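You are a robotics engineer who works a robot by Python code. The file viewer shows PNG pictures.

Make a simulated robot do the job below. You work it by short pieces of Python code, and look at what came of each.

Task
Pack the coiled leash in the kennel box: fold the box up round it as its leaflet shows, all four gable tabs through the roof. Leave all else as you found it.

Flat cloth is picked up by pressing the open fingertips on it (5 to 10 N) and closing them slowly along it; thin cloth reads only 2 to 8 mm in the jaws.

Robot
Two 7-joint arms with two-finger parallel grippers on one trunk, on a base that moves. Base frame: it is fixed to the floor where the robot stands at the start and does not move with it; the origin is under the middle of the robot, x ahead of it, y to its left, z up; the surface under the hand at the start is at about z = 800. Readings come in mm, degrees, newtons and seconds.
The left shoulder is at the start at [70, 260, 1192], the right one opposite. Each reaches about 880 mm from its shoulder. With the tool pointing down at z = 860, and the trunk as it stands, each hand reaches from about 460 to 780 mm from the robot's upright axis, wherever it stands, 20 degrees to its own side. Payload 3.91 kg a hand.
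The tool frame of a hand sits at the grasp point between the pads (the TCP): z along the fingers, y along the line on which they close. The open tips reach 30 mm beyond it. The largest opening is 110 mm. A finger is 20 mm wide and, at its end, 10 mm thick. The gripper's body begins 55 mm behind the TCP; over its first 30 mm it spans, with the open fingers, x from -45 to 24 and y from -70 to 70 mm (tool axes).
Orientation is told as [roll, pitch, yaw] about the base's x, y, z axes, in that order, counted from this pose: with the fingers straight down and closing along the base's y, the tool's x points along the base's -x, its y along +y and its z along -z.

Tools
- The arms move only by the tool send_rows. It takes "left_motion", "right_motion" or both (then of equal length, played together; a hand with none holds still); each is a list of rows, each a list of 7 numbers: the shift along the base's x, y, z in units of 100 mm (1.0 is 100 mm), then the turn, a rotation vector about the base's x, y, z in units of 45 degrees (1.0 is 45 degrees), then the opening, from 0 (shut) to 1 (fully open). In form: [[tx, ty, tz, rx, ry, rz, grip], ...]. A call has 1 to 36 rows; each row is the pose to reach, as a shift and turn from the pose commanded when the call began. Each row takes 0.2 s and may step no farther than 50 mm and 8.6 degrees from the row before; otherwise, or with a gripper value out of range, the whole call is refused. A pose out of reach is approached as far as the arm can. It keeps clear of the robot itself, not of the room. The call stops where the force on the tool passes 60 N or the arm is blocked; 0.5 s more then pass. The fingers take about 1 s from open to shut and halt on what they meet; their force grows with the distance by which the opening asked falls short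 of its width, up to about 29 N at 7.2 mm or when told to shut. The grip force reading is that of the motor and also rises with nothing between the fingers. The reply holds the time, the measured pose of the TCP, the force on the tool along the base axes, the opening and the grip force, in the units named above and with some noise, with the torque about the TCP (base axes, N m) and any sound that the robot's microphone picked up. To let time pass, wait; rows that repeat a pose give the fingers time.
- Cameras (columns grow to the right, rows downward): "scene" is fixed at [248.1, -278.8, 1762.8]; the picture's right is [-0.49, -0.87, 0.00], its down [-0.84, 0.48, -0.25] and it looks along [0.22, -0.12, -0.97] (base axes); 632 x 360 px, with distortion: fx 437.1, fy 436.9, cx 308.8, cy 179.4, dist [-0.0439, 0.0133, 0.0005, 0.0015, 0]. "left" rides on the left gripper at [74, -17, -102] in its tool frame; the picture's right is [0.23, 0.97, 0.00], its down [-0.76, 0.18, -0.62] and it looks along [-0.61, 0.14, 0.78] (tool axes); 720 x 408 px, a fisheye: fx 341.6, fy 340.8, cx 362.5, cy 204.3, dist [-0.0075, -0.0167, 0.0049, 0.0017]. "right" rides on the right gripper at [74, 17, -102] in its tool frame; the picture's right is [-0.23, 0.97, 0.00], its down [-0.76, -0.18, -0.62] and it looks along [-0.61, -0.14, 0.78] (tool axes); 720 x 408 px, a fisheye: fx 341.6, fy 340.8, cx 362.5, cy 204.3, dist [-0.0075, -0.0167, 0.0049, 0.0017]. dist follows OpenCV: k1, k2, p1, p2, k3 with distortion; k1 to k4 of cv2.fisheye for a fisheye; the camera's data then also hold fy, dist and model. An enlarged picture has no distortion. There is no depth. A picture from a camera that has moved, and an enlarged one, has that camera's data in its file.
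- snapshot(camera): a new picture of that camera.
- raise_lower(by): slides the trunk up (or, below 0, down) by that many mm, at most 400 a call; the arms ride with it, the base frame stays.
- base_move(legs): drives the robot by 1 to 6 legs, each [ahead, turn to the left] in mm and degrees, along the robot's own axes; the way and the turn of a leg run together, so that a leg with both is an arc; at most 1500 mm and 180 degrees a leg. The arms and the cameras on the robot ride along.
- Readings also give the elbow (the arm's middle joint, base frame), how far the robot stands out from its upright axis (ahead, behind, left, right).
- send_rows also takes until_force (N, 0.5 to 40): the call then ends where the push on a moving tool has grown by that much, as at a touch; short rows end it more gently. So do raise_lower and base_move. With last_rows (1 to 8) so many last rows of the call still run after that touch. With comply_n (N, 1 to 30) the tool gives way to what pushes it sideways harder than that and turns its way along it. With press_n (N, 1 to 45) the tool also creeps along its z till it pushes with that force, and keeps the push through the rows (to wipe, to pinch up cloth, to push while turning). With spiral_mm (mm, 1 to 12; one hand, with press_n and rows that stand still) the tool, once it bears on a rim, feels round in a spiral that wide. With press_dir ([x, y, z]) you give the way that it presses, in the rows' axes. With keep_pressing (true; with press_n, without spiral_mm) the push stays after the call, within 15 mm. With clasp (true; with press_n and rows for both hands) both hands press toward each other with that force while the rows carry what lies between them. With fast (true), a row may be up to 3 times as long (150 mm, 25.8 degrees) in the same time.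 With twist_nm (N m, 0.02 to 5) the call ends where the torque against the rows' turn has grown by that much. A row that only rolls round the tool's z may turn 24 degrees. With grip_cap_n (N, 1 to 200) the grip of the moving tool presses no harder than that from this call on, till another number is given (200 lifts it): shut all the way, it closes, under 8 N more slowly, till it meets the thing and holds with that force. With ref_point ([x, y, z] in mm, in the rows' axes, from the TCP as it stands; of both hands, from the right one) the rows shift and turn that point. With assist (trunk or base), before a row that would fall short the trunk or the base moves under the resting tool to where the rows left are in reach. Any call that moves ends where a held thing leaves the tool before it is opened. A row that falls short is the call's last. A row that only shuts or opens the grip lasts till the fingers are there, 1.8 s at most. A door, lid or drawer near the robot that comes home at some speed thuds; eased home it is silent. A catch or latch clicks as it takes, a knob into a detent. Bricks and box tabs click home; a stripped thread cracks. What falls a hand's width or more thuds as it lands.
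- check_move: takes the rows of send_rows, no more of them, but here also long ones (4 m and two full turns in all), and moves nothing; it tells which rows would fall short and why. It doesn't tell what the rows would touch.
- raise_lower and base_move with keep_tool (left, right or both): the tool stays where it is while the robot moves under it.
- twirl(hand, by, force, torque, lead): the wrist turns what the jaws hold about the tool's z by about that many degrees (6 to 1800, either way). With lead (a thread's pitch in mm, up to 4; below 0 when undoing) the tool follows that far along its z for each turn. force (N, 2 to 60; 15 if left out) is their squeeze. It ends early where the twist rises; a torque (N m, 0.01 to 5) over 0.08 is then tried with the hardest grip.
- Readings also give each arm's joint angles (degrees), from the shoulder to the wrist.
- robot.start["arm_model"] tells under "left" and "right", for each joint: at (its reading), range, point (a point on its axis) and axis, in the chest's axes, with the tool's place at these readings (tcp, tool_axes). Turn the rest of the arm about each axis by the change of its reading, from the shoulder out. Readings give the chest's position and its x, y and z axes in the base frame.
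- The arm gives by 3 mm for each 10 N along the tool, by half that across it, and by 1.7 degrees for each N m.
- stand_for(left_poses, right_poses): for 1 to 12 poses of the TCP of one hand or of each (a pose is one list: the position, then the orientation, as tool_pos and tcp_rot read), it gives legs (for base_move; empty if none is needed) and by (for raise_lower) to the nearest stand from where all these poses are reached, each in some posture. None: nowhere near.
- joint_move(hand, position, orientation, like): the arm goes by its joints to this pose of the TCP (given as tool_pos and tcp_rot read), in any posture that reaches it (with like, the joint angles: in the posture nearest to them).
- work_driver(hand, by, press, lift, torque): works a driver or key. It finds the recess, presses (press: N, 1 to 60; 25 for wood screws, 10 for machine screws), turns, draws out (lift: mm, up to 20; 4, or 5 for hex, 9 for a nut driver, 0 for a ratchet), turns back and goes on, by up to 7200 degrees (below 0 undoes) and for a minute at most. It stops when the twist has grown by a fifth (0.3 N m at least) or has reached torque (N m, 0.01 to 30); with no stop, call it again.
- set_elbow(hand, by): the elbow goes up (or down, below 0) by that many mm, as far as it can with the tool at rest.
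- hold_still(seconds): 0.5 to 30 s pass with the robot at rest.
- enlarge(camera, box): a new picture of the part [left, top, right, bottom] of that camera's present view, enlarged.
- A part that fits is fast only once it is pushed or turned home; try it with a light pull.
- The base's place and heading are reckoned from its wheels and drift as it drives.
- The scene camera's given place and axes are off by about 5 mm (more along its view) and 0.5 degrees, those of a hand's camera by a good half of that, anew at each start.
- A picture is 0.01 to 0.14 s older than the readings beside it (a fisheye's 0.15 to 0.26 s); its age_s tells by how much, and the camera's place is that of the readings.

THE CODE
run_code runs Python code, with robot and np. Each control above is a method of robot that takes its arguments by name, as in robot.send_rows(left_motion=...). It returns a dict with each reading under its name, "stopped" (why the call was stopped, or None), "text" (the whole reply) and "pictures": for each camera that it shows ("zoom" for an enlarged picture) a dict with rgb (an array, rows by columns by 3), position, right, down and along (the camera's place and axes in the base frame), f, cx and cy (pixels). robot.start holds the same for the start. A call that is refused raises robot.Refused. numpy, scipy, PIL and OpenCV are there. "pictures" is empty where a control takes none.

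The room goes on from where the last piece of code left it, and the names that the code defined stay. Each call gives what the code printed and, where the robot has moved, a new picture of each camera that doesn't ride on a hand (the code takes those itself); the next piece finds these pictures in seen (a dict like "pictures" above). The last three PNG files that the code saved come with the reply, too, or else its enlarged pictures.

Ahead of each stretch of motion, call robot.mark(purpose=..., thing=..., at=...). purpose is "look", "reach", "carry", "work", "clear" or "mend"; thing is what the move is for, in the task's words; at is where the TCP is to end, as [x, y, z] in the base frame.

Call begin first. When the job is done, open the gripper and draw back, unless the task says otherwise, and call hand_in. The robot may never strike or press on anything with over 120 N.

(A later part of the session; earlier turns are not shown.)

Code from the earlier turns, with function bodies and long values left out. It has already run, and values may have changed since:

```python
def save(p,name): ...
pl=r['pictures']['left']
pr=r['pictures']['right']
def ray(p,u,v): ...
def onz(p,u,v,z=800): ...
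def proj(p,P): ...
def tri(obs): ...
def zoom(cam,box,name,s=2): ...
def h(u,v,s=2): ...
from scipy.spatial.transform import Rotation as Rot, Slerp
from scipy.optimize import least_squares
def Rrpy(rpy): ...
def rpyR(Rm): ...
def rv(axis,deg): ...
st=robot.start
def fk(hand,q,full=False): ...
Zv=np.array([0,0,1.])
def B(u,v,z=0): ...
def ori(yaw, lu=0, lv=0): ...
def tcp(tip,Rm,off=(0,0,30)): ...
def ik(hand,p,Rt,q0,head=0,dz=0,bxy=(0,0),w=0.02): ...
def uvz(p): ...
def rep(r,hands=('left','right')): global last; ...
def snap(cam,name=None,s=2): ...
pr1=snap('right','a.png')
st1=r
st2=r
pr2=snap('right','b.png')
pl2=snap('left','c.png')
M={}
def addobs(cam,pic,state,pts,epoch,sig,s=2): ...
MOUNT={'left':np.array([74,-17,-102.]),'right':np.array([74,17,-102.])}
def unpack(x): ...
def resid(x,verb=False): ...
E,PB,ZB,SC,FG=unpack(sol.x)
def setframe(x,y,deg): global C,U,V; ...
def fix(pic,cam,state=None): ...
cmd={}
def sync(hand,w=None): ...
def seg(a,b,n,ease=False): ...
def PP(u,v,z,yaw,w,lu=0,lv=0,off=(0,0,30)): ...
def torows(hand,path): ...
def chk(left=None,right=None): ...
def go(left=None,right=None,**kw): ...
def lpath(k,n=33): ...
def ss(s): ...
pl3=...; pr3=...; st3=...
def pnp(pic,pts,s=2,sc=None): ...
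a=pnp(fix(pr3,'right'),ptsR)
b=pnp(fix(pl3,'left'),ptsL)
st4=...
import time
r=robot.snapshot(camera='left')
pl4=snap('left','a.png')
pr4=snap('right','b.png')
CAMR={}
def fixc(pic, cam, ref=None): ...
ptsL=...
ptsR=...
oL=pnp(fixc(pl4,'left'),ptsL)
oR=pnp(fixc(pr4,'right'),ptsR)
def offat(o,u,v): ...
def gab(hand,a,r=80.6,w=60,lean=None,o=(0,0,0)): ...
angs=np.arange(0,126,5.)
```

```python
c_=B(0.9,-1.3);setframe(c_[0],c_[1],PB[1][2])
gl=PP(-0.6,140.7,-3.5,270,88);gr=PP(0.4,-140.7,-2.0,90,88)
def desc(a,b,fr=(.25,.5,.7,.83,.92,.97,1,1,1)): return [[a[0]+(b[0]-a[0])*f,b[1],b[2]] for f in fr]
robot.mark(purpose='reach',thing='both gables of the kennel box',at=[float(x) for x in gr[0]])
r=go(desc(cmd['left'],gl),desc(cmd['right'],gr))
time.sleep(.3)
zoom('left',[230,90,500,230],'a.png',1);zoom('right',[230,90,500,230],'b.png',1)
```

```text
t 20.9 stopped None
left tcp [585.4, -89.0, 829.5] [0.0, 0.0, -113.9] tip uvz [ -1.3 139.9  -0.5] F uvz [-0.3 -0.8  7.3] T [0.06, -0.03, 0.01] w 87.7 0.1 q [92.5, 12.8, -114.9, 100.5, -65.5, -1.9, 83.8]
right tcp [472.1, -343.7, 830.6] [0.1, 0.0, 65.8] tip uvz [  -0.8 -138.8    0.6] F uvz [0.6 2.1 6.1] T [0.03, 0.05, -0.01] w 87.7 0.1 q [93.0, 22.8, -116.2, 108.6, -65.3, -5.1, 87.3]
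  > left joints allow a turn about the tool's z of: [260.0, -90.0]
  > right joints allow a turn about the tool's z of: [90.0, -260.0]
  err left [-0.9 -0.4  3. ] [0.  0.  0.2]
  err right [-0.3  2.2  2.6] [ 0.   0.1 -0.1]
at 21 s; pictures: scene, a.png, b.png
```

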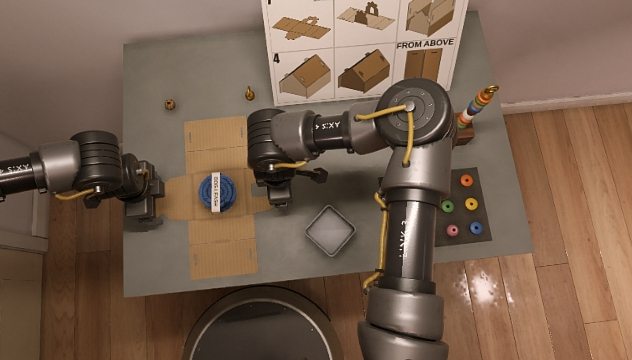

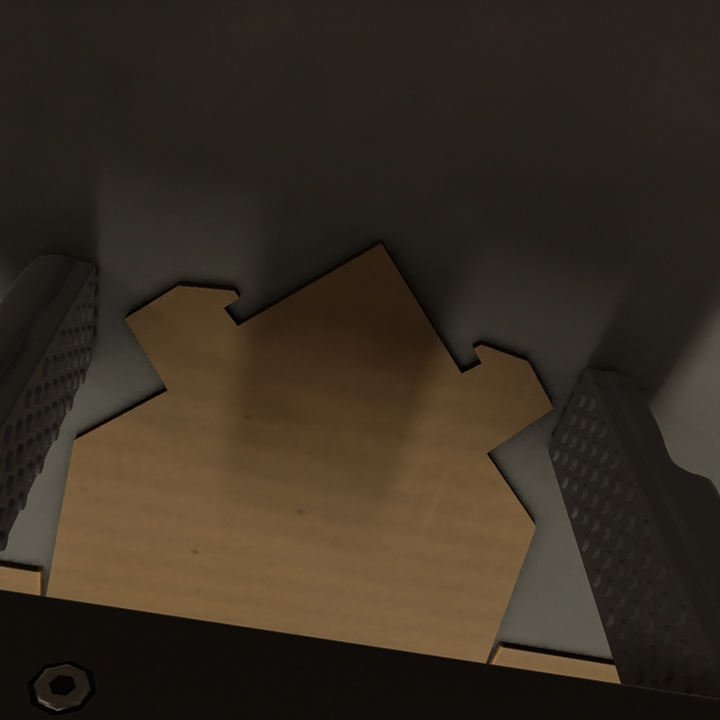

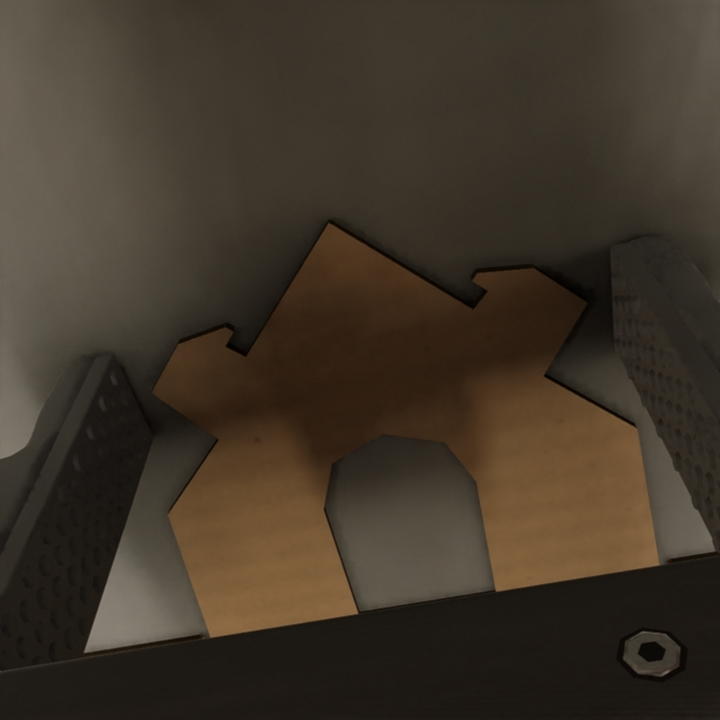

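```python
robot.mark(purpose='work',thing='both gables of the kennel box',at=[float(x) for x in gab('right',105)[0]])
r=go([[gl[0],gl[1],70]],[[gr[0],gr[1],70]],grip_cap_n=14)
OG={'left':(-0.6,-0.3,-0.9),'right':(0.4,0.3,0.2)}
if all(76<r[hd+'_gripper_width']<82 for hd in OG):
    angs=[1.5,4,8,12,16,20,25]
    r=go([gab('left',a,w=70,o=OG['left']) for a in angs],[gab('right',a,w=70,o=OG['right']) for a in angs])
time.sleep(.3)
snap('left','a.png');snap('right','b.png');zoom('scene',[130,105,310,290],'c.png',2);
```

```text
t 21.9 stopped None
left tcp [585.0, -89.2, 829.5] [0.0, 0.1, -113.9] tip uvz [ -1.6 139.6  -0.5] F uvz [-1.3  1.8  7.8] T [0.06, 0.03, 0.02] w 79.1 12.7 q [92.5, 12.7, -114.9, 100.5, -65.6, -1.9, 83.9]
right tcp [471.4, -347.4, 829.9] [0.1, 0.0, 65.7] tip uvz [   0.1 -142.5   -0.1] F uvz [ 0.2 -0.   4.8] T [0.05, 0.13, 0.01] w 78.7 13.6 q [93.0, 22.9, -116.1, 108.5, -65.4, -5.0, 87.2]
  > left joints allow a turn about the tool's z of: [260.0, -90.0]
  > right joints allow a turn about the tool's z of: [90.0, -260.0]
  err left [-1.3 -0.6  3. ] [ 0.1 -0.   0.2]
  err right [-1.  -1.5  1.9] [ 0.   0.1 -0.2]
t 23.6 stopped stopped in row 7 (left hand): the held thing left the tool; the commanded pose is now the measured one
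left tcp [582.8, -94.4, 863.3] [0.0, 0.1, -113.9] tip uvz [ -1.5 134.   33.3] F uvz [-0.4 -0.4 -0.6] T [0.0, 0.0, -0.01] w 70.0 0.1 q [96.5, 12.2, -114.0, 102.9, -66.6, 1.2, 86.7]
right tcp [474.4, -340.5, 862.5] [0.0, 0.0, 65.7] tip uvz [   0.1 -135.    32.5] F uvz [-0.2  0.5 -0.5] T [-0.04, -0.03, 0.03] w 78.7 12.8 q [97.0, 22.5, -115.0, 111.1, -66.9, -1.9, 90.2]
  > left joints allow a turn about the tool's z of: [270.0, -90.0]
  > right joints allow a turn about the tool's z of: [80.0, -270.0]
  > stopped in row 7 (left hand): the held thing left the tool; the commanded pose is now the measured one
at 24 s; pictures: scene, a.png, b.png, c.png
```

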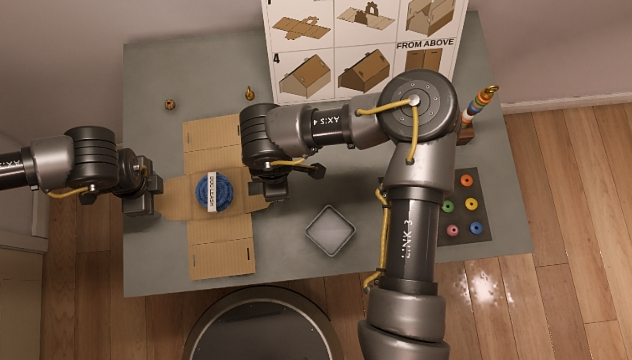

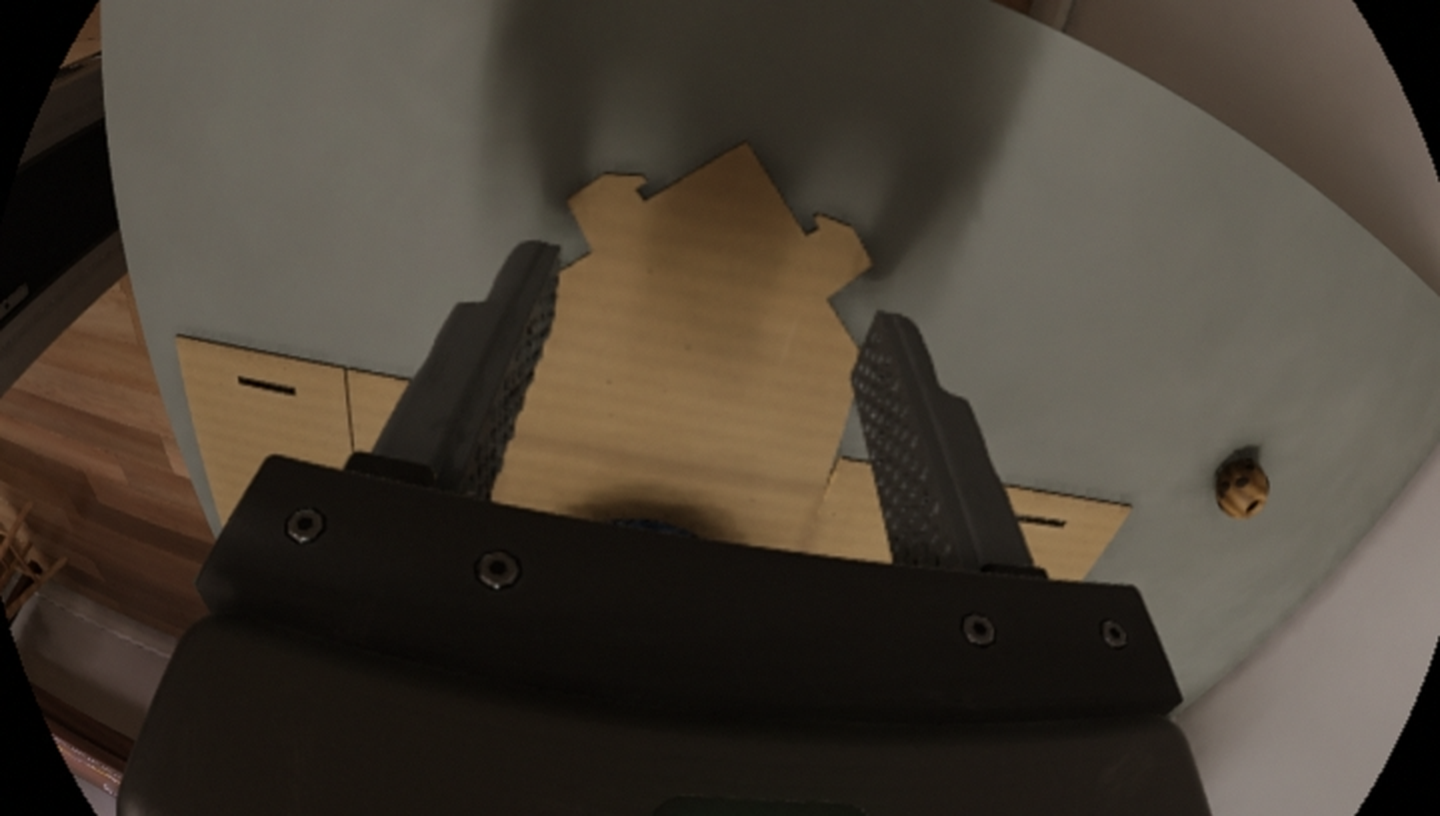

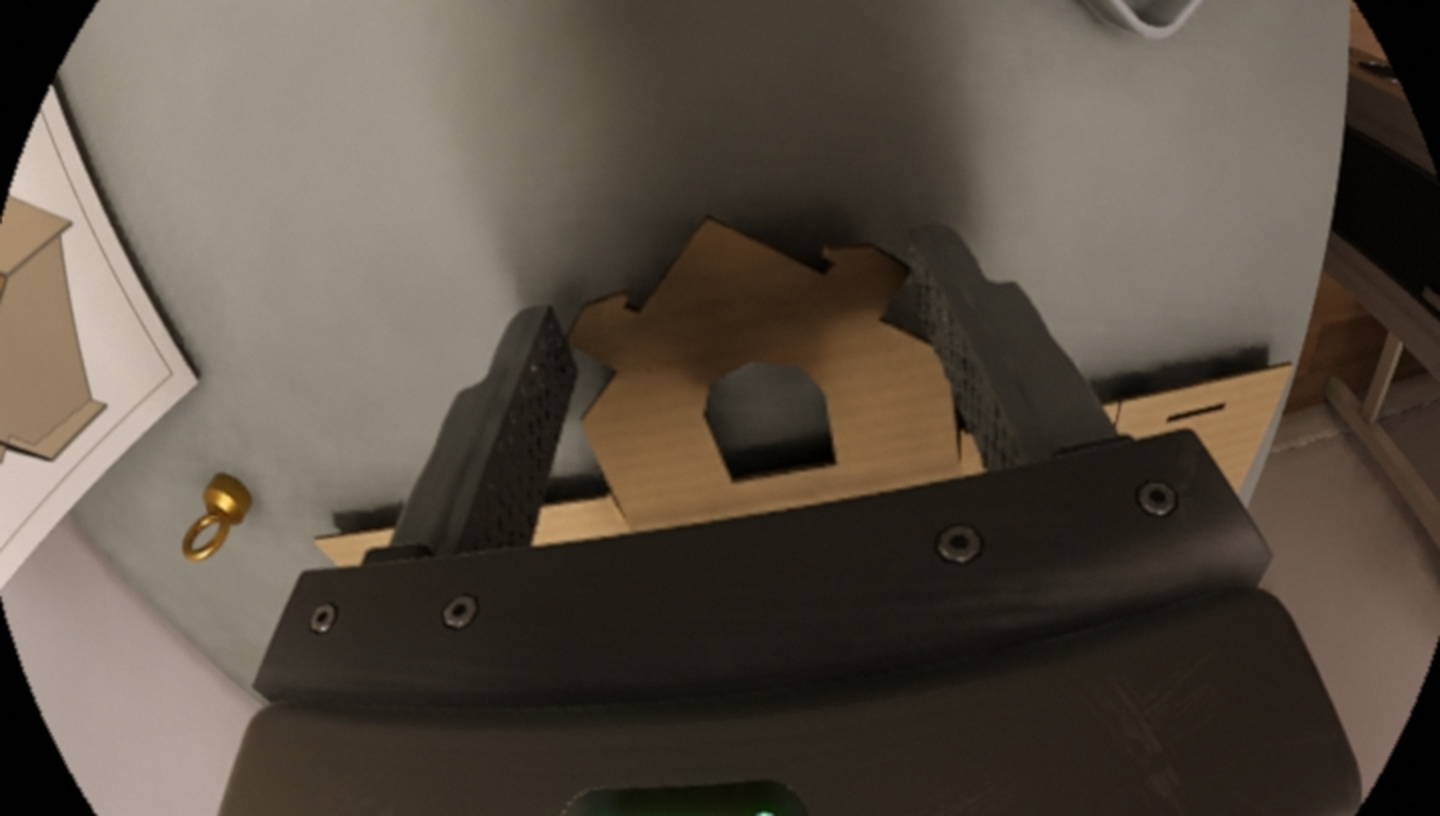

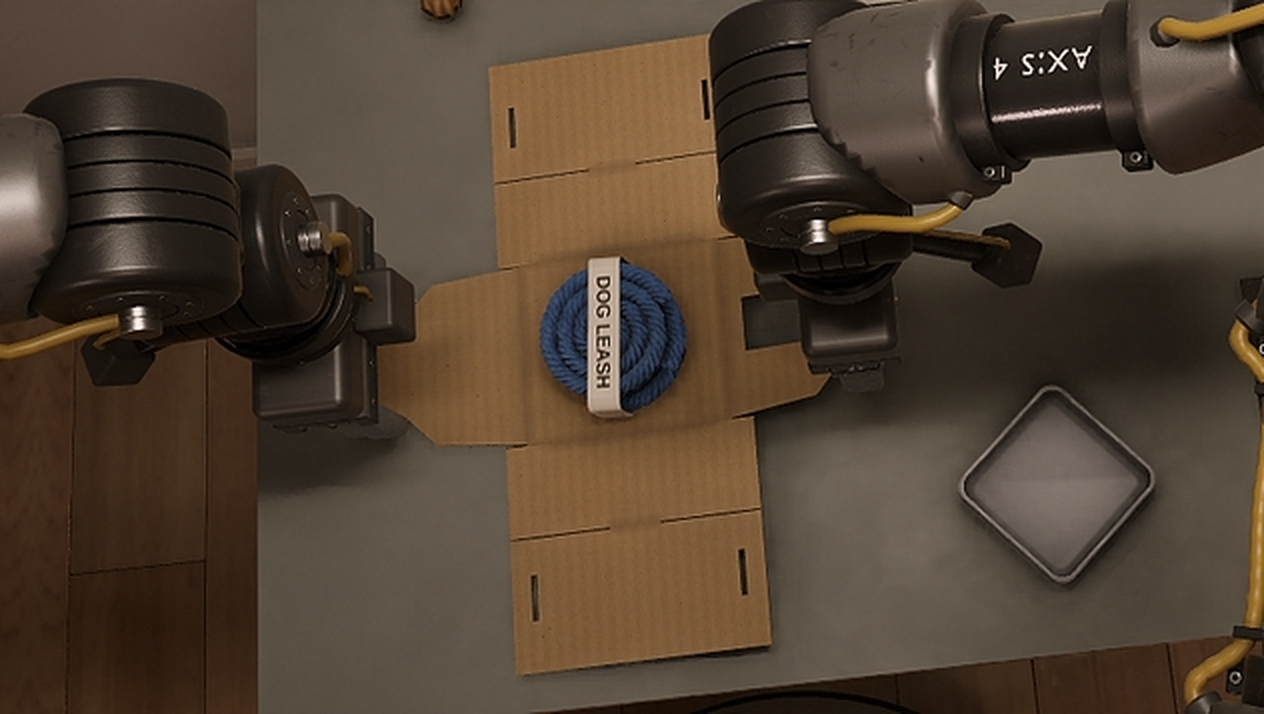

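```python
HG,HW,HR=60.3*SC,53.85*SC,107.2*SC
for nf,su in (('N',-1),('F',1)):
    for sd,sg in (('L',1),('R',-1)):
        M[f'{nf}slot{sd}oo']=(su*153.55,sg*61.65);M[f'{nf}slot{sd}oi']=(su*153.55,sg*58.05);M[f'{nf}slot{sd}io']=(su*128.15,sg*61.65);M[f'{nf}slot{sd}ii']=(su*128.15,sg*58.05)
S0=dict(u=0,v=0,z=0,yaw=0,ru=0,rv=0,gL=0,gR=0,wN=0,wF=0,rN=0,rF=0)
TH=1.5
def mp(name,S,side=0.5):
    # side +0.5: inner (top) face, -0.5: outer face
    if name.endswith('-'): name=name[:-1];side=-.5
    u,v=np.array(M[name])*SC;n=side*TH;c=lambda a:np.cos(np.radians(a));s=lambda a:np.sin(np.radians(a))
    if name[0] in 'NF' or 'wall' in name:
        sg=np.sign(u);k='F' if sg>0 else 'N';w=S['w'+k];a=w+S['r'+k];d=abs(u)
        if d<=HR+1e-6: p=[sg*(HW+(d-HW)*c(w)-n*s(w)),v,(d-HW)*s(w)+n*c(w)]
        else: p=[sg*(HW+(HR-HW)*c(w)+(d-HR)*c(a)-n*s(a)),v,(HR-HW)*s(w)+(d-HR)*s(a)+n*c(a)]
    elif 'base' in name: p=[u,v,n]
    else:
        sg=np.sign(v);a=S['gL' if sg>0 else 'gR'];d=abs(v)-HG;p=[u,sg*(HG+d*c(a)-n*s(a)),d*s(a)+n*c(a)]
    p=rv(Zv,S['yaw'])@rv([1,0,0],S['ru'])@rv([0,1,0],S['rv'])@np.array(p)+[S['u'],S['v'],S['z']-TH/2]
    return B(*p)
def fit(obs,free,S=None,prior=None):
    S=dict(S or S0);data=[]
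    for o in obs:
        pic,pts=o[:2];s=o[2] if len(o)>2 else 2
        for k,uv in pts.items(): data.append((k,)+ray(pic,*h(*uv,s)))
    def f(x):
        T=dict(S,**dict(zip(free,x)));out=[np.cross(mp(k,T)-o,d) for k,o,d in data]
        return np.r_[np.concatenate(out),[(T[k]-S[k])*w for k,w in (prior or {}).items()]]
    s_=least_squares(f,[S[k] for k in free]);T=dict(S,**dict(zip(free,s_.x)))
    e=np.linalg.norm(s_.fun[:3*len(data)].reshape(-1,3),axis=1)
    print({k:round(float(T[k]),2) for k in free},'rms',round(float(np.sqrt(np.mean(e**2))),2),'worst',data[int(e.argmax())][0],round(float(e.max()),2));return T
pl5=fixc(snap('left'),'left');pr5=fixc(snap('right'),'right')
oL=(pl5,{'Lapex':(745,144),'LtabN1':(567,203),'LtabF1':(872,265),'LtabN0':(591,254),'LtabF0':(827,300),'NroofL':(176,336),'FroofL':(1131,506),'LwallFL':(842,459),'NcutL':(345,369)})
oR=(pr5,{'Rapex':(707,218),'RtabF1':(570,343),'RtabN1':(908,270),'RtabF0':(617,373),'RtabN0':(880,321),'RshF':(582,421),'FroofR':(314,538),'NroofR':(1292,363),'RwallFR':(608,497),'RdoorF':(733,482),'RdoorN':(836,464),'NcutR':(1120,402)})
fr=['u','v','z','yaw','ru','gL','gR']
S=fit([oL,oR],fr);fit([oL],['u','v','z','yaw','gL'],S);fit([oR],['u','v','z','yaw','gR'],S)
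for k in ('LwallNL','LbaseNL','RbaseNR','RtabN1','RtabF1','LtabN1'): print(k,uvz(mp(k,S)))
zoom('right',[255,140,325,200],'a.png',1);zoom('right',[420,105,490,165],'b.png',1);
```

```text
{'u': -0.83, 'v': 2.69, 'z': 9.82, 'yaw': 0.5, 'ru': -4.76, 'gL': 5.62, 'gR': 8.23} rms 1.17 worst FroofL 2.2
{'u': -2.1, 'v': 1.93, 'z': 9.54, 'yaw': 0.15, 'gL': 4.95} rms 0.43 worst LwallFL 0.69
{'u': 0.54, 'v': 3.88, 'z': 8.97, 'yaw': 0.08, 'gR': 7.65} rms 0.68 worst RtabF1 1.08
LwallNL [-55.9  75.    3.8]
LbaseNL [-55.   62.6   4.8]
RbaseNR [-54.  -58.   14.8]
RtabN1 [ -39.6 -136.3   32.9]
RtabF1 [  40.4 -135.6   32.9]
LtabN1 [-42.1 143.2   6. ]
at 24 s; pictures: a.png, b.png
```

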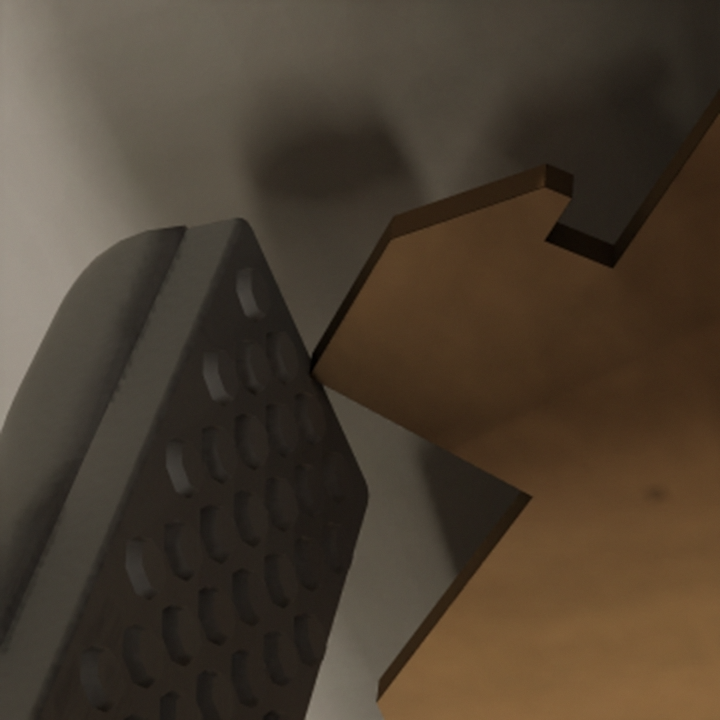

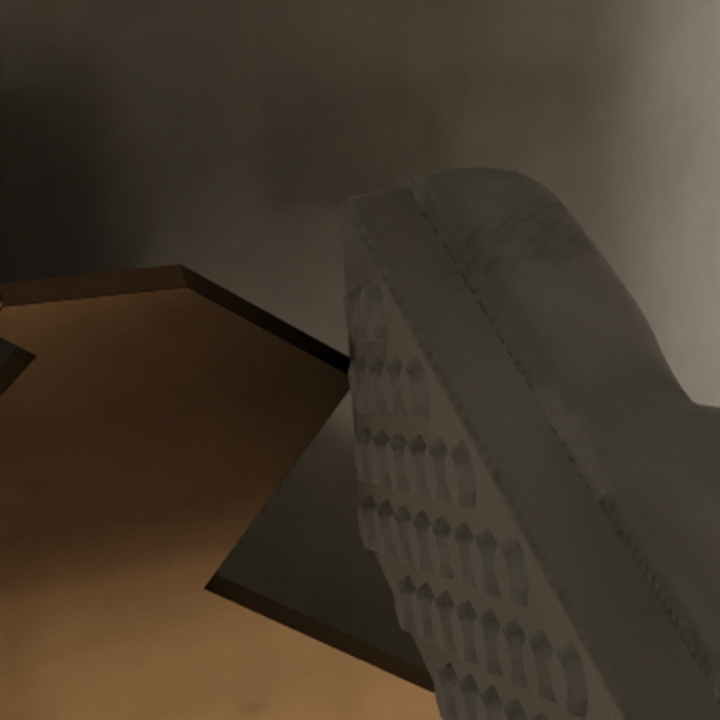

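```python
pin=PP(0,59,-1.3-4.0,270,76,0,10,off=(10,0,30))
mid=PP(0,66,22,270,76,0,10,off=(10,0,30))
LP=seg(cmd['left'],mid,5)+desc(mid,pin,(.35,.6,.78,.9,1,1,1))
if chk(LP):
    robot.mark(purpose='mend',thing='floor of the kennel box',at=[float(x) for x in pin[0]])
    r=go(LP);rep(r,('right',))
time.sleep(.4)
pl6=fixc(snap('left','a.png'),'left');pr6=fixc(snap('right','b.png'),'right');zs=fix(zoom('scene',[150,130,290,260],'c.png',2),'scene')
```

```text
check: every row is in reach
t 26.2 stopped stopped in row 10 (right hand): the held thing left the tool; the commanded pose is now the measured one
left tcp [551.5, -166.8, 833.4] [0.0, -9.8, -114.0] tip uvz [-0.5 50.   3.8] F uvz [0.1 0.3 2.7] T [0.05, 0.02, -0.04] w 76.9 0.0 q [90.4, 7.7, -111.4, 96.7, -59.1, -1.3, 85.2]
  > left joints allow a turn about the tool's z of: [270.0, -90.0]
  > stopped in row 10 (right hand): the held thing left the tool; the commanded pose is now the measured one
t 26.2 stopped stopped in row 10 (right hand): the held thing left the tool; the commanded pose is now the measured one
right tcp [474.0, -340.2, 862.4] [0.0, 0.0, 65.7] tip uvz [  -0.4 -134.9   32.4] F uvz [ 0.7  1.  -0.4] T [-0.03, 0.0, 0.01] w 70.4 0.0 q [97.0, 22.5, -114.9, 111.3, -67.0, -1.9, 90.3]
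  > left joints allow a turn about the tool's z of: [270.0, -90.0]
  > stopped in row 10 (right hand): the held thing left the tool; the commanded pose is now the measured one
at 26 s; pictures: scene, a.png, b.png, c.png
```

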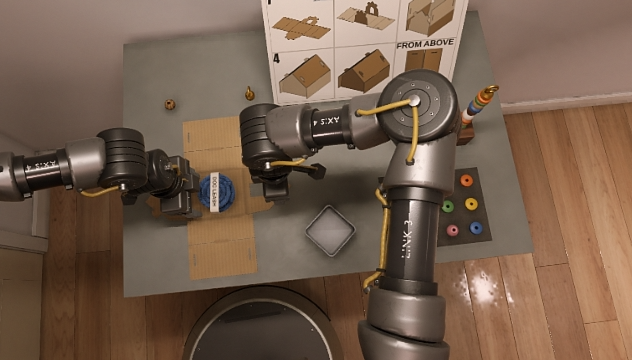

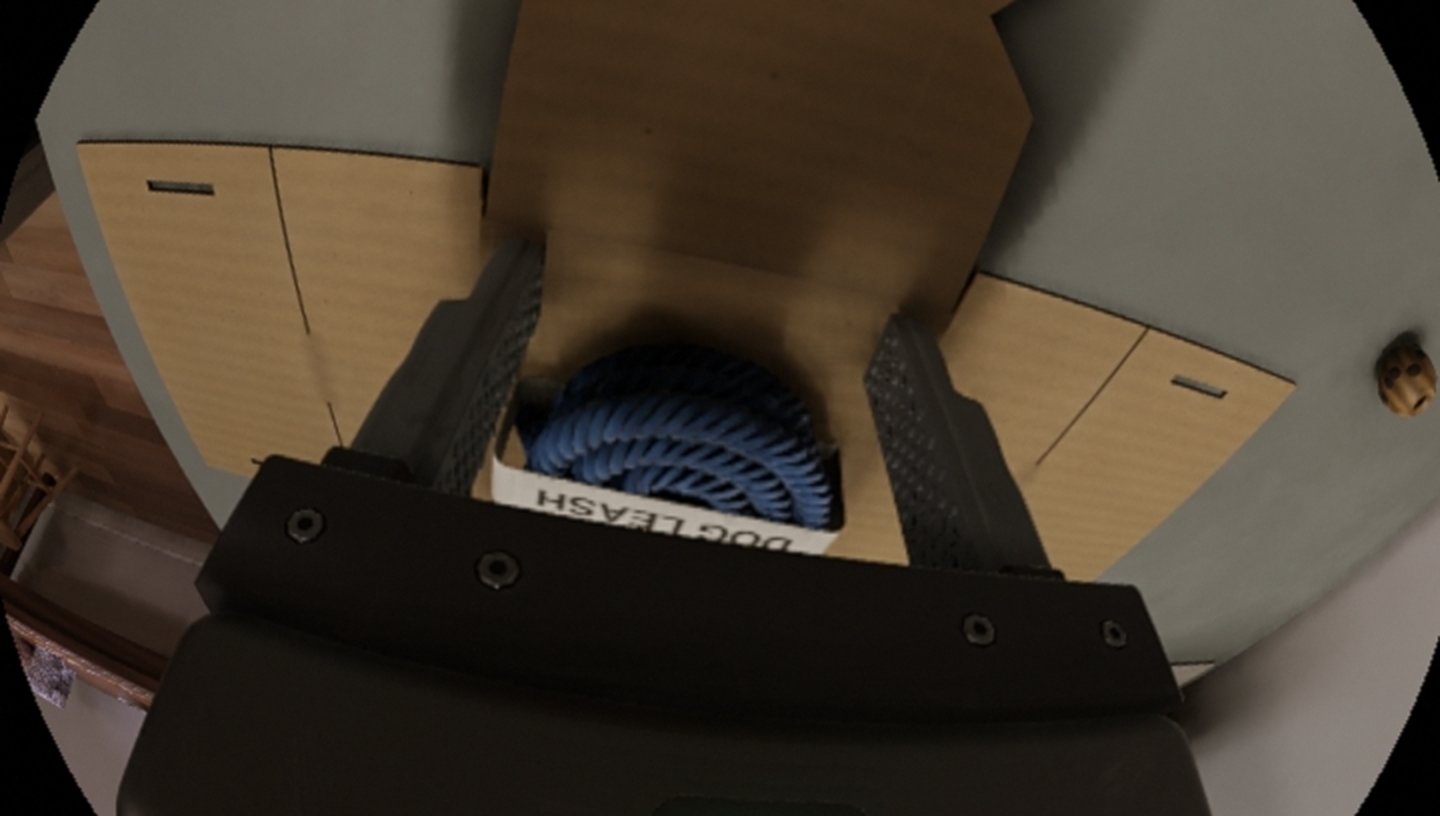

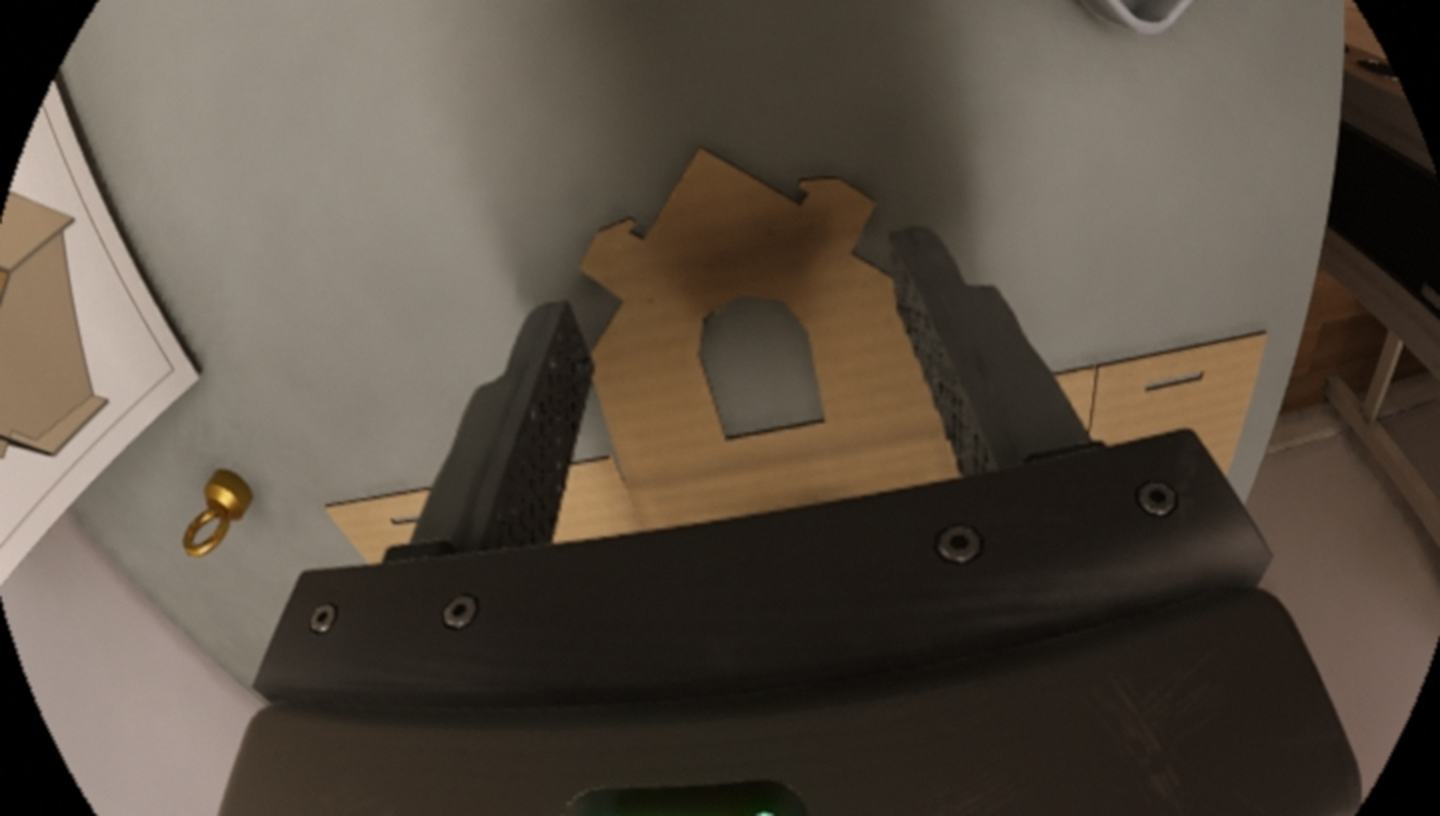

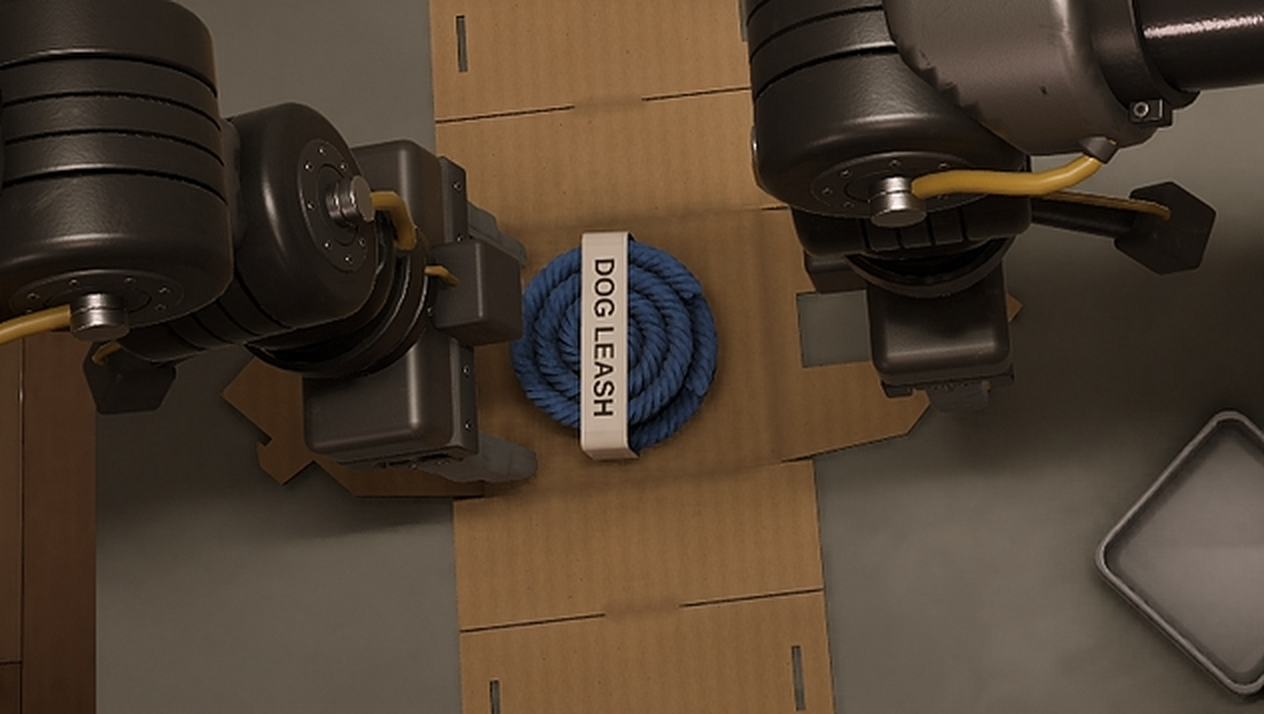

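```python
oL=(pl6,{'LtabF0':(991,15),'LshF':(1032,119),'NroofL':(77,143),'FroofL':(1297,383),'LwallFL':(978,272),'LwallNL':(481,167),'NcutL':(271,147),'FcutL':(1148,329),'NcutL1':(309,334),'NcutR1':(329,403),'FcutL1':(1036,464)})
oR=(pr6,{'Rapex':(699,149),'RtabF1':(579,269),'RtabN1':(876,204),'RtabF0':(622,302),'RtabN0':(852,254),'FroofR':(326,506),'NroofR':(1266,332),'RwallFR':(609,458),'RdoorF':(725,439),'RdoorN':(824,422),'NcutR':(1098,366)})
oS=(zs,{'Lapex':(221,394),'LtabN1':(283,485),'LshN':(356,496),'LwallNL':(453,500),'NcutL':(460,631),'NcutR':(823,590),'RwallNR':(813,458),'RshN':(909,432),'FcutL':(435,122),'FcutL1':(574,106),'FcutR1':(643,99),'NcutL1':(606,614),'NcutR1':(679,606),'RdoorF':(797,293),'RdoorN':(803,367)})
fit([oL],['u','v','z','yaw','gL']);fit([oR],['u','v','z','yaw','gR']);fit([oS],['u','v','yaw','gL','gR']);S=fit([oL,oR,oS],['u','v','z','yaw','gL','gR'])
za=zoom('right',[280,60,450,170],'a.png',2);zb_=zoom('left',[200,0,560,60],'b.png',2)
```

```text
{'u': -1.09, 'v': 1.9, 'z': -1.18, 'yaw': 0.29, 'gL': 0.64} rms 0.49 worst NroofL 0.85
{'u': 1.61, 'v': 2.05, 'z': -1.26, 'yaw': 0.24, 'gR': 1.23} rms 0.56 worst FroofR 1.18
{'u': -0.0, 'v': 3.92, 'yaw': 0.52, 'gL': 1.04, 'gR': -1.09} rms 0.38 worst RshN 0.87
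{'u': 0.13, 'v': 3.03, 'z': -0.83, 'yaw': 0.56, 'gL': 1.92, 'gR': -0.24} rms 1.32 worst FcutL1 2.39
at 26 s; pictures: a.png, b.png
```

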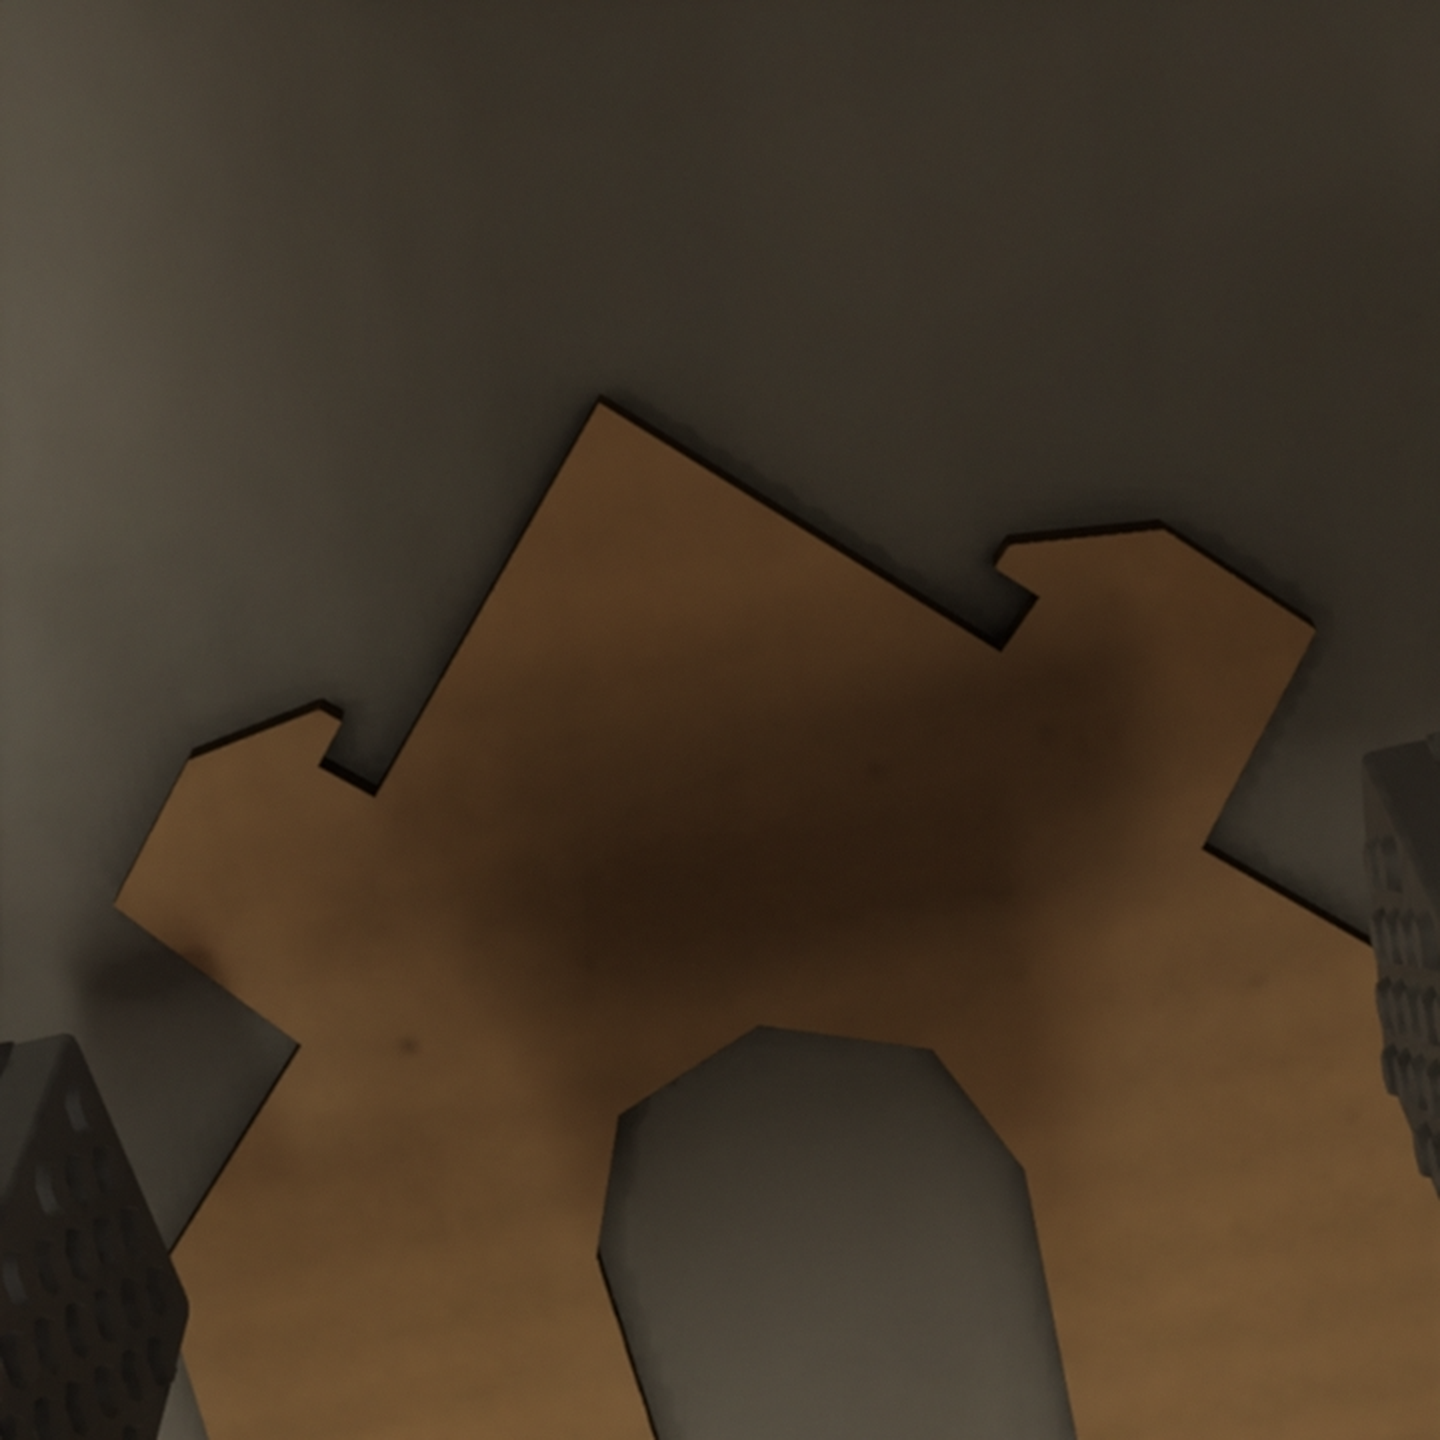

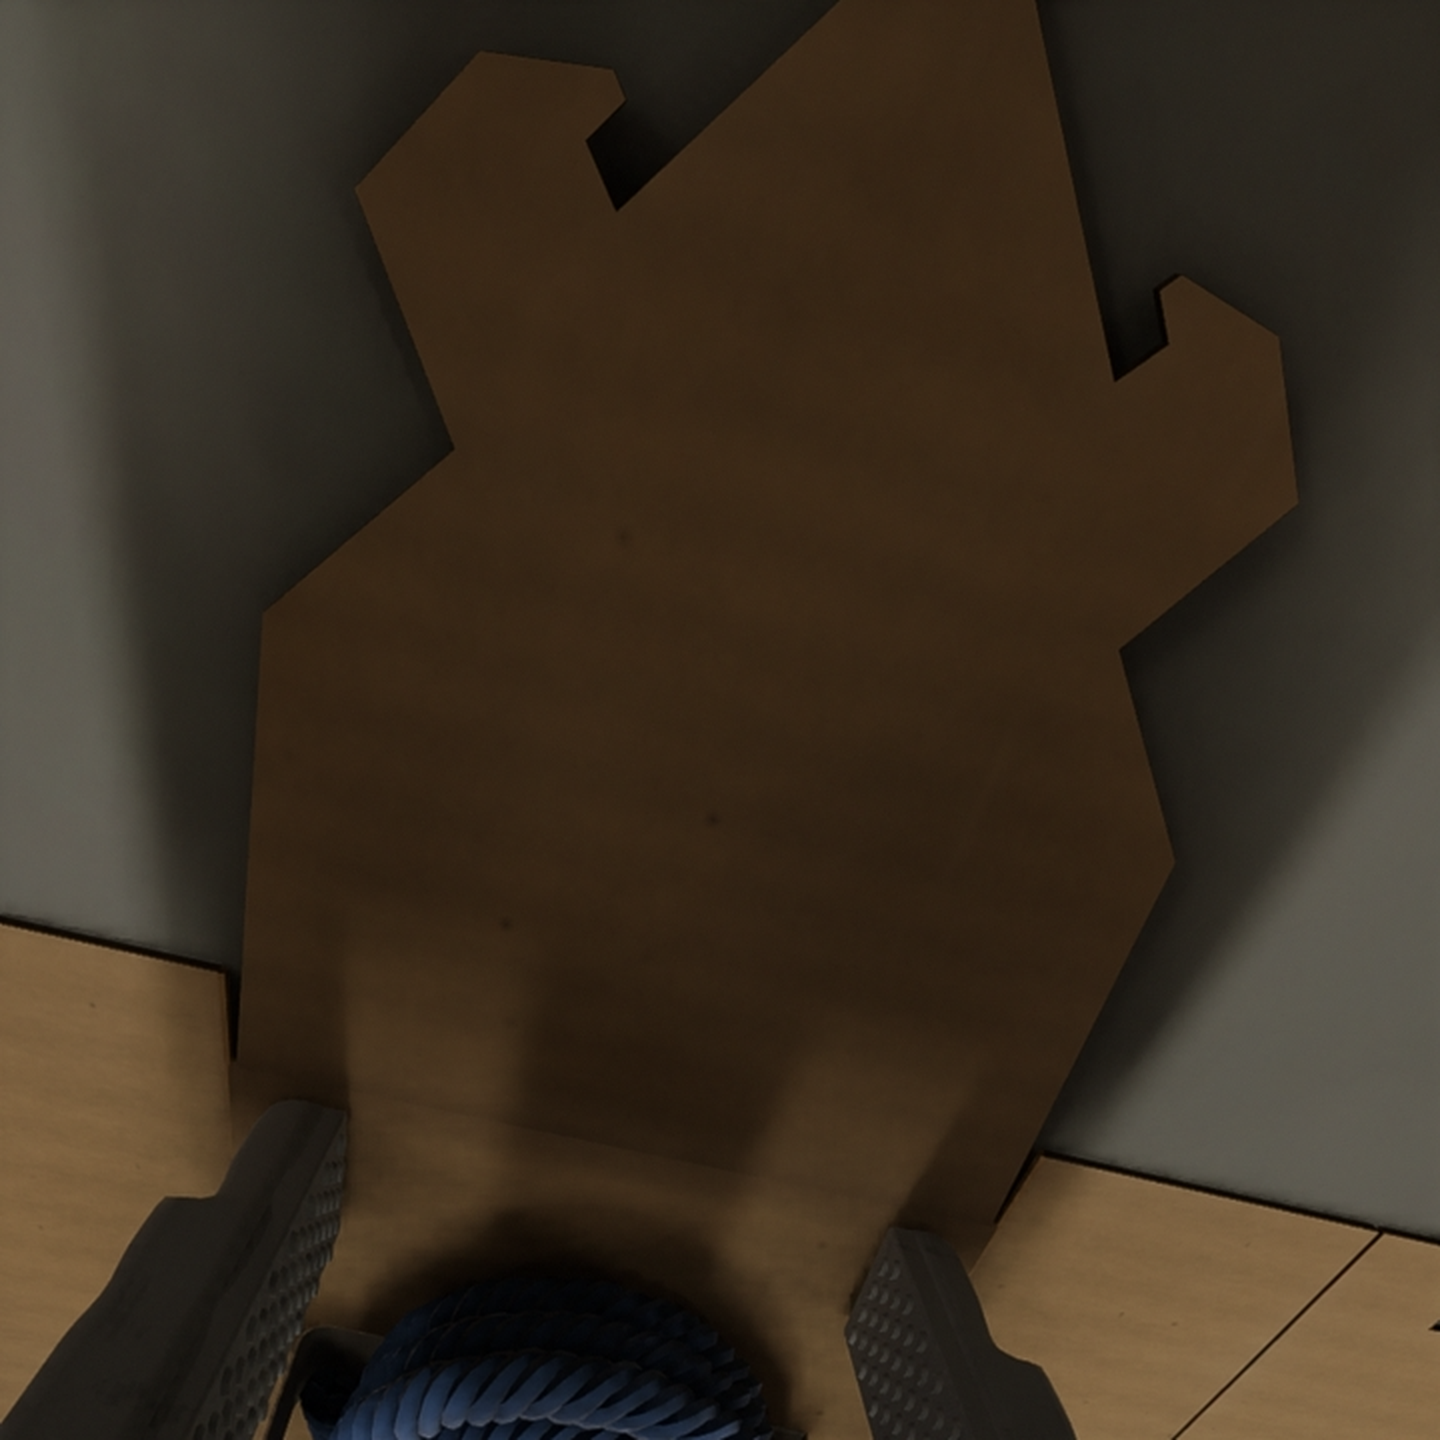

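```python
SR=fit([oR],['u','v','z','yaw'])
zt=SR['z']-0.5
gr=PP(SR['u']+0.5,SR['v']-141-5,zt-1.5,90.3,88)
up=[gr[0]+[0,0,16],gr[1],88]
RP=seg(cmd['right'],up,3)+desc(up,gr,(.4,.7,.88,1,1,1))
pin=[cmd['left'][0]-[0,0,6],cmd['left'][1],76]
LP=desc(cmd['left'],pin,(.3,.6,.85,1,1,1,1,1,1))
robot.mark(purpose='mend',thing='door gable of the kennel box',at=[float(x) for x in gr[0]])
r=go(LP,RP)
time.sleep(.4);zoom('right',[230,90,500,230],'b.png',1);
```

```text
{'u': 1.63, 'v': 2.41, 'z': -1.19, 'yaw': 0.27} rms 0.67 worst FroofR 1.26
t 28.1 stopped None
left tcp [551.5, -166.7, 833.1] [0.1, -9.8, -114.0] tip uvz [-0.4 50.1  3.5] F uvz [ 1.1  0.6 14.5] T [0.1, 0.07, -0.04] w 76.9 0.0 q [90.2, 7.7, -111.4, 96.4, -59.0, -1.2, 84.8]
right tcp [473.2, -347.5, 830.2] [-0.1, 0.0, 66.2] tip uvz [   1.9 -141.8    0.2] F uvz [-0.8 -0.9  9.9] T [0.04, 0.16, 0.01] w 88.2 0.1 q [93.1, 23.1, -116.4, 108.2, -65.1, -4.8, 86.1]
  > left joints allow a turn about the tool's z of: [270.0, -90.0]
  > right joints allow a turn about the tool's z of: [90.0, -260.0]
  err left [0.  0.1 5.7] [-0.  -0.1  0. ]
  err right [0.4 1.7 3.4] [-0.  -0.1 -0. ]
at 28 s; pictures: scene, b.png
```

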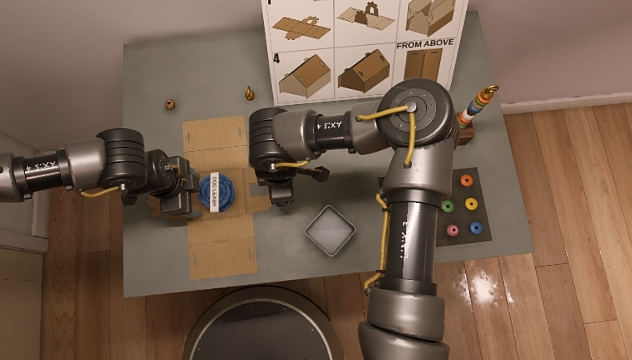

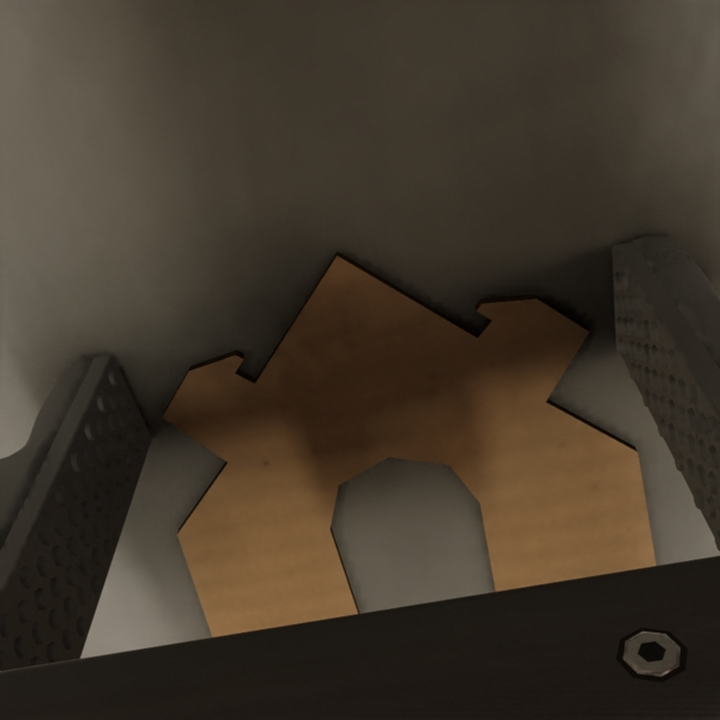

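```python
def gab2(hand,a,dr,lean,o,w=70,off=(-5,0,29.3),dyaw=0.3):
    sg=1 if hand=='left' else -1;r_=80.6+dr
    return PP(o[0],o[1]+sg*(60.5+r_*np.cos(np.radians(a))),o[2]+r_*np.sin(np.radians(a)),(270 if sg>0 else 90)+dyaw,w,0,sg*lean,off=off)
o_=(SR['u']+0.5,SR['v'],1.1)
SPI=[(-0.7,-2.5,0),(4,-4,5),(10,-5.5,13),(17,-7,21),(25,-8.5,28),(33,-10,30),(41,-11.5,30),(50,-13,30)]
RP=[gab2('right',a,dr,ln,o_) for a,dr,ln in SPI]
robot.mark(purpose='work',thing='door gable of the kennel box',at=[float(x) for x in RP[-1][0]])
pin=[pin[0]-[0,0,3],pin[1],76];g2=[gr[0]+[0,0,1.6],gr[1],86]
if chk(None,RP):
    r=go([pin],[g2])
    r=go(None,[[g2[0],g2[1],70]],grip_cap_n=7)
    if 77<r['right_gripper_width']<81:
        r=go(None,RP);rep(r,('left',))
time.sleep(.4);pr7=fixc(snap('right','a.png'),'right');zs=fix(zoom('scene',[150,130,290,260],'c.png',2),'scene')
```

```text
check: every row is in reach
t 29.0 stopped None
left tcp [551.5, -166.7, 833.0] [0.1, -9.8, -114.0] tip uvz [-0.4 50.1  3.4] F uvz [-0.4  2.  22.4] T [0.22, 0.06, -0.05] w 76.9 0.1 q [90.2, 7.7, -111.3, 96.3, -59.1, -1.2, 84.8]
right tcp [473.1, -347.4, 830.2] [-0.1, 0.0, 66.2] tip uvz [   1.7 -141.8    0.2] F uvz [0.1 0.4 3.5] T [0.05, 0.05, 0.02] w 85.0 0.0 q [93.1, 23.1, -116.4, 108.2, -65.1, -4.8, 86.2]
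  > left joints allow a turn about the tool's z of: [270.0, -90.0]
  > right joints allow a turn about the tool's z of: [90.0, -260.0]
  err left [0.  0.1 8.6] [-0.  -0.1  0. ]
  err right [0.3 1.8 1.8] [-0.  -0.1 -0. ]
t 29.8 stopped None
right tcp [473.0, -347.4, 830.2] [-0.1, 0.0, 66.1] tip uvz [   1.7 -141.8    0.2] F uvz [ 0.6 -0.2  4.3] T [0.07, 0.1, -0.01] w 79.2 7.3 q [93.1, 23.1, -116.4, 108.3, -65.1, -4.9, 86.3]
  > right joints allow a turn about the tool's z of: [90.0, -260.0]
  err right [0.2 1.8 1.8] [-0.  -0.1 -0.1]
t 31.9 stopped None
right tcp [479.7, -329.1, 879.6] [-0.5, -29.8, 66.2] tip uvz [   0.4 -107.5   53.6] F uvz [-0.5 -6.5  4. ] T [-0.09, 0.06, 0.0] w 79.4 7.2 q [89.3, 41.9, -107.6, 114.7, -45.0, 0.2, 72.8]
  > right joints allow a turn about the tool's z of: [100.0, -250.0]
  err right [-2.5 -0.9  3.8] [-0.3 -0.2 -0.2]
t 31.9 stopped None
left tcp [551.4, -166.8, 833.0] [0.0, -9.6, -113.9] tip uvz [-0.5 50.   3.4] F uvz [-0.1  3.1 20.9] T [0.23, 0.08, 0.0] w 76.9 0.0 q [90.0, 7.6, -111.4, 96.1, -59.1, -1.3, 84.7]
  > right joints allow a turn about the tool's z of: [100.0, -250.0]
at 32 s; pictures: scene, a.png, c.png
```

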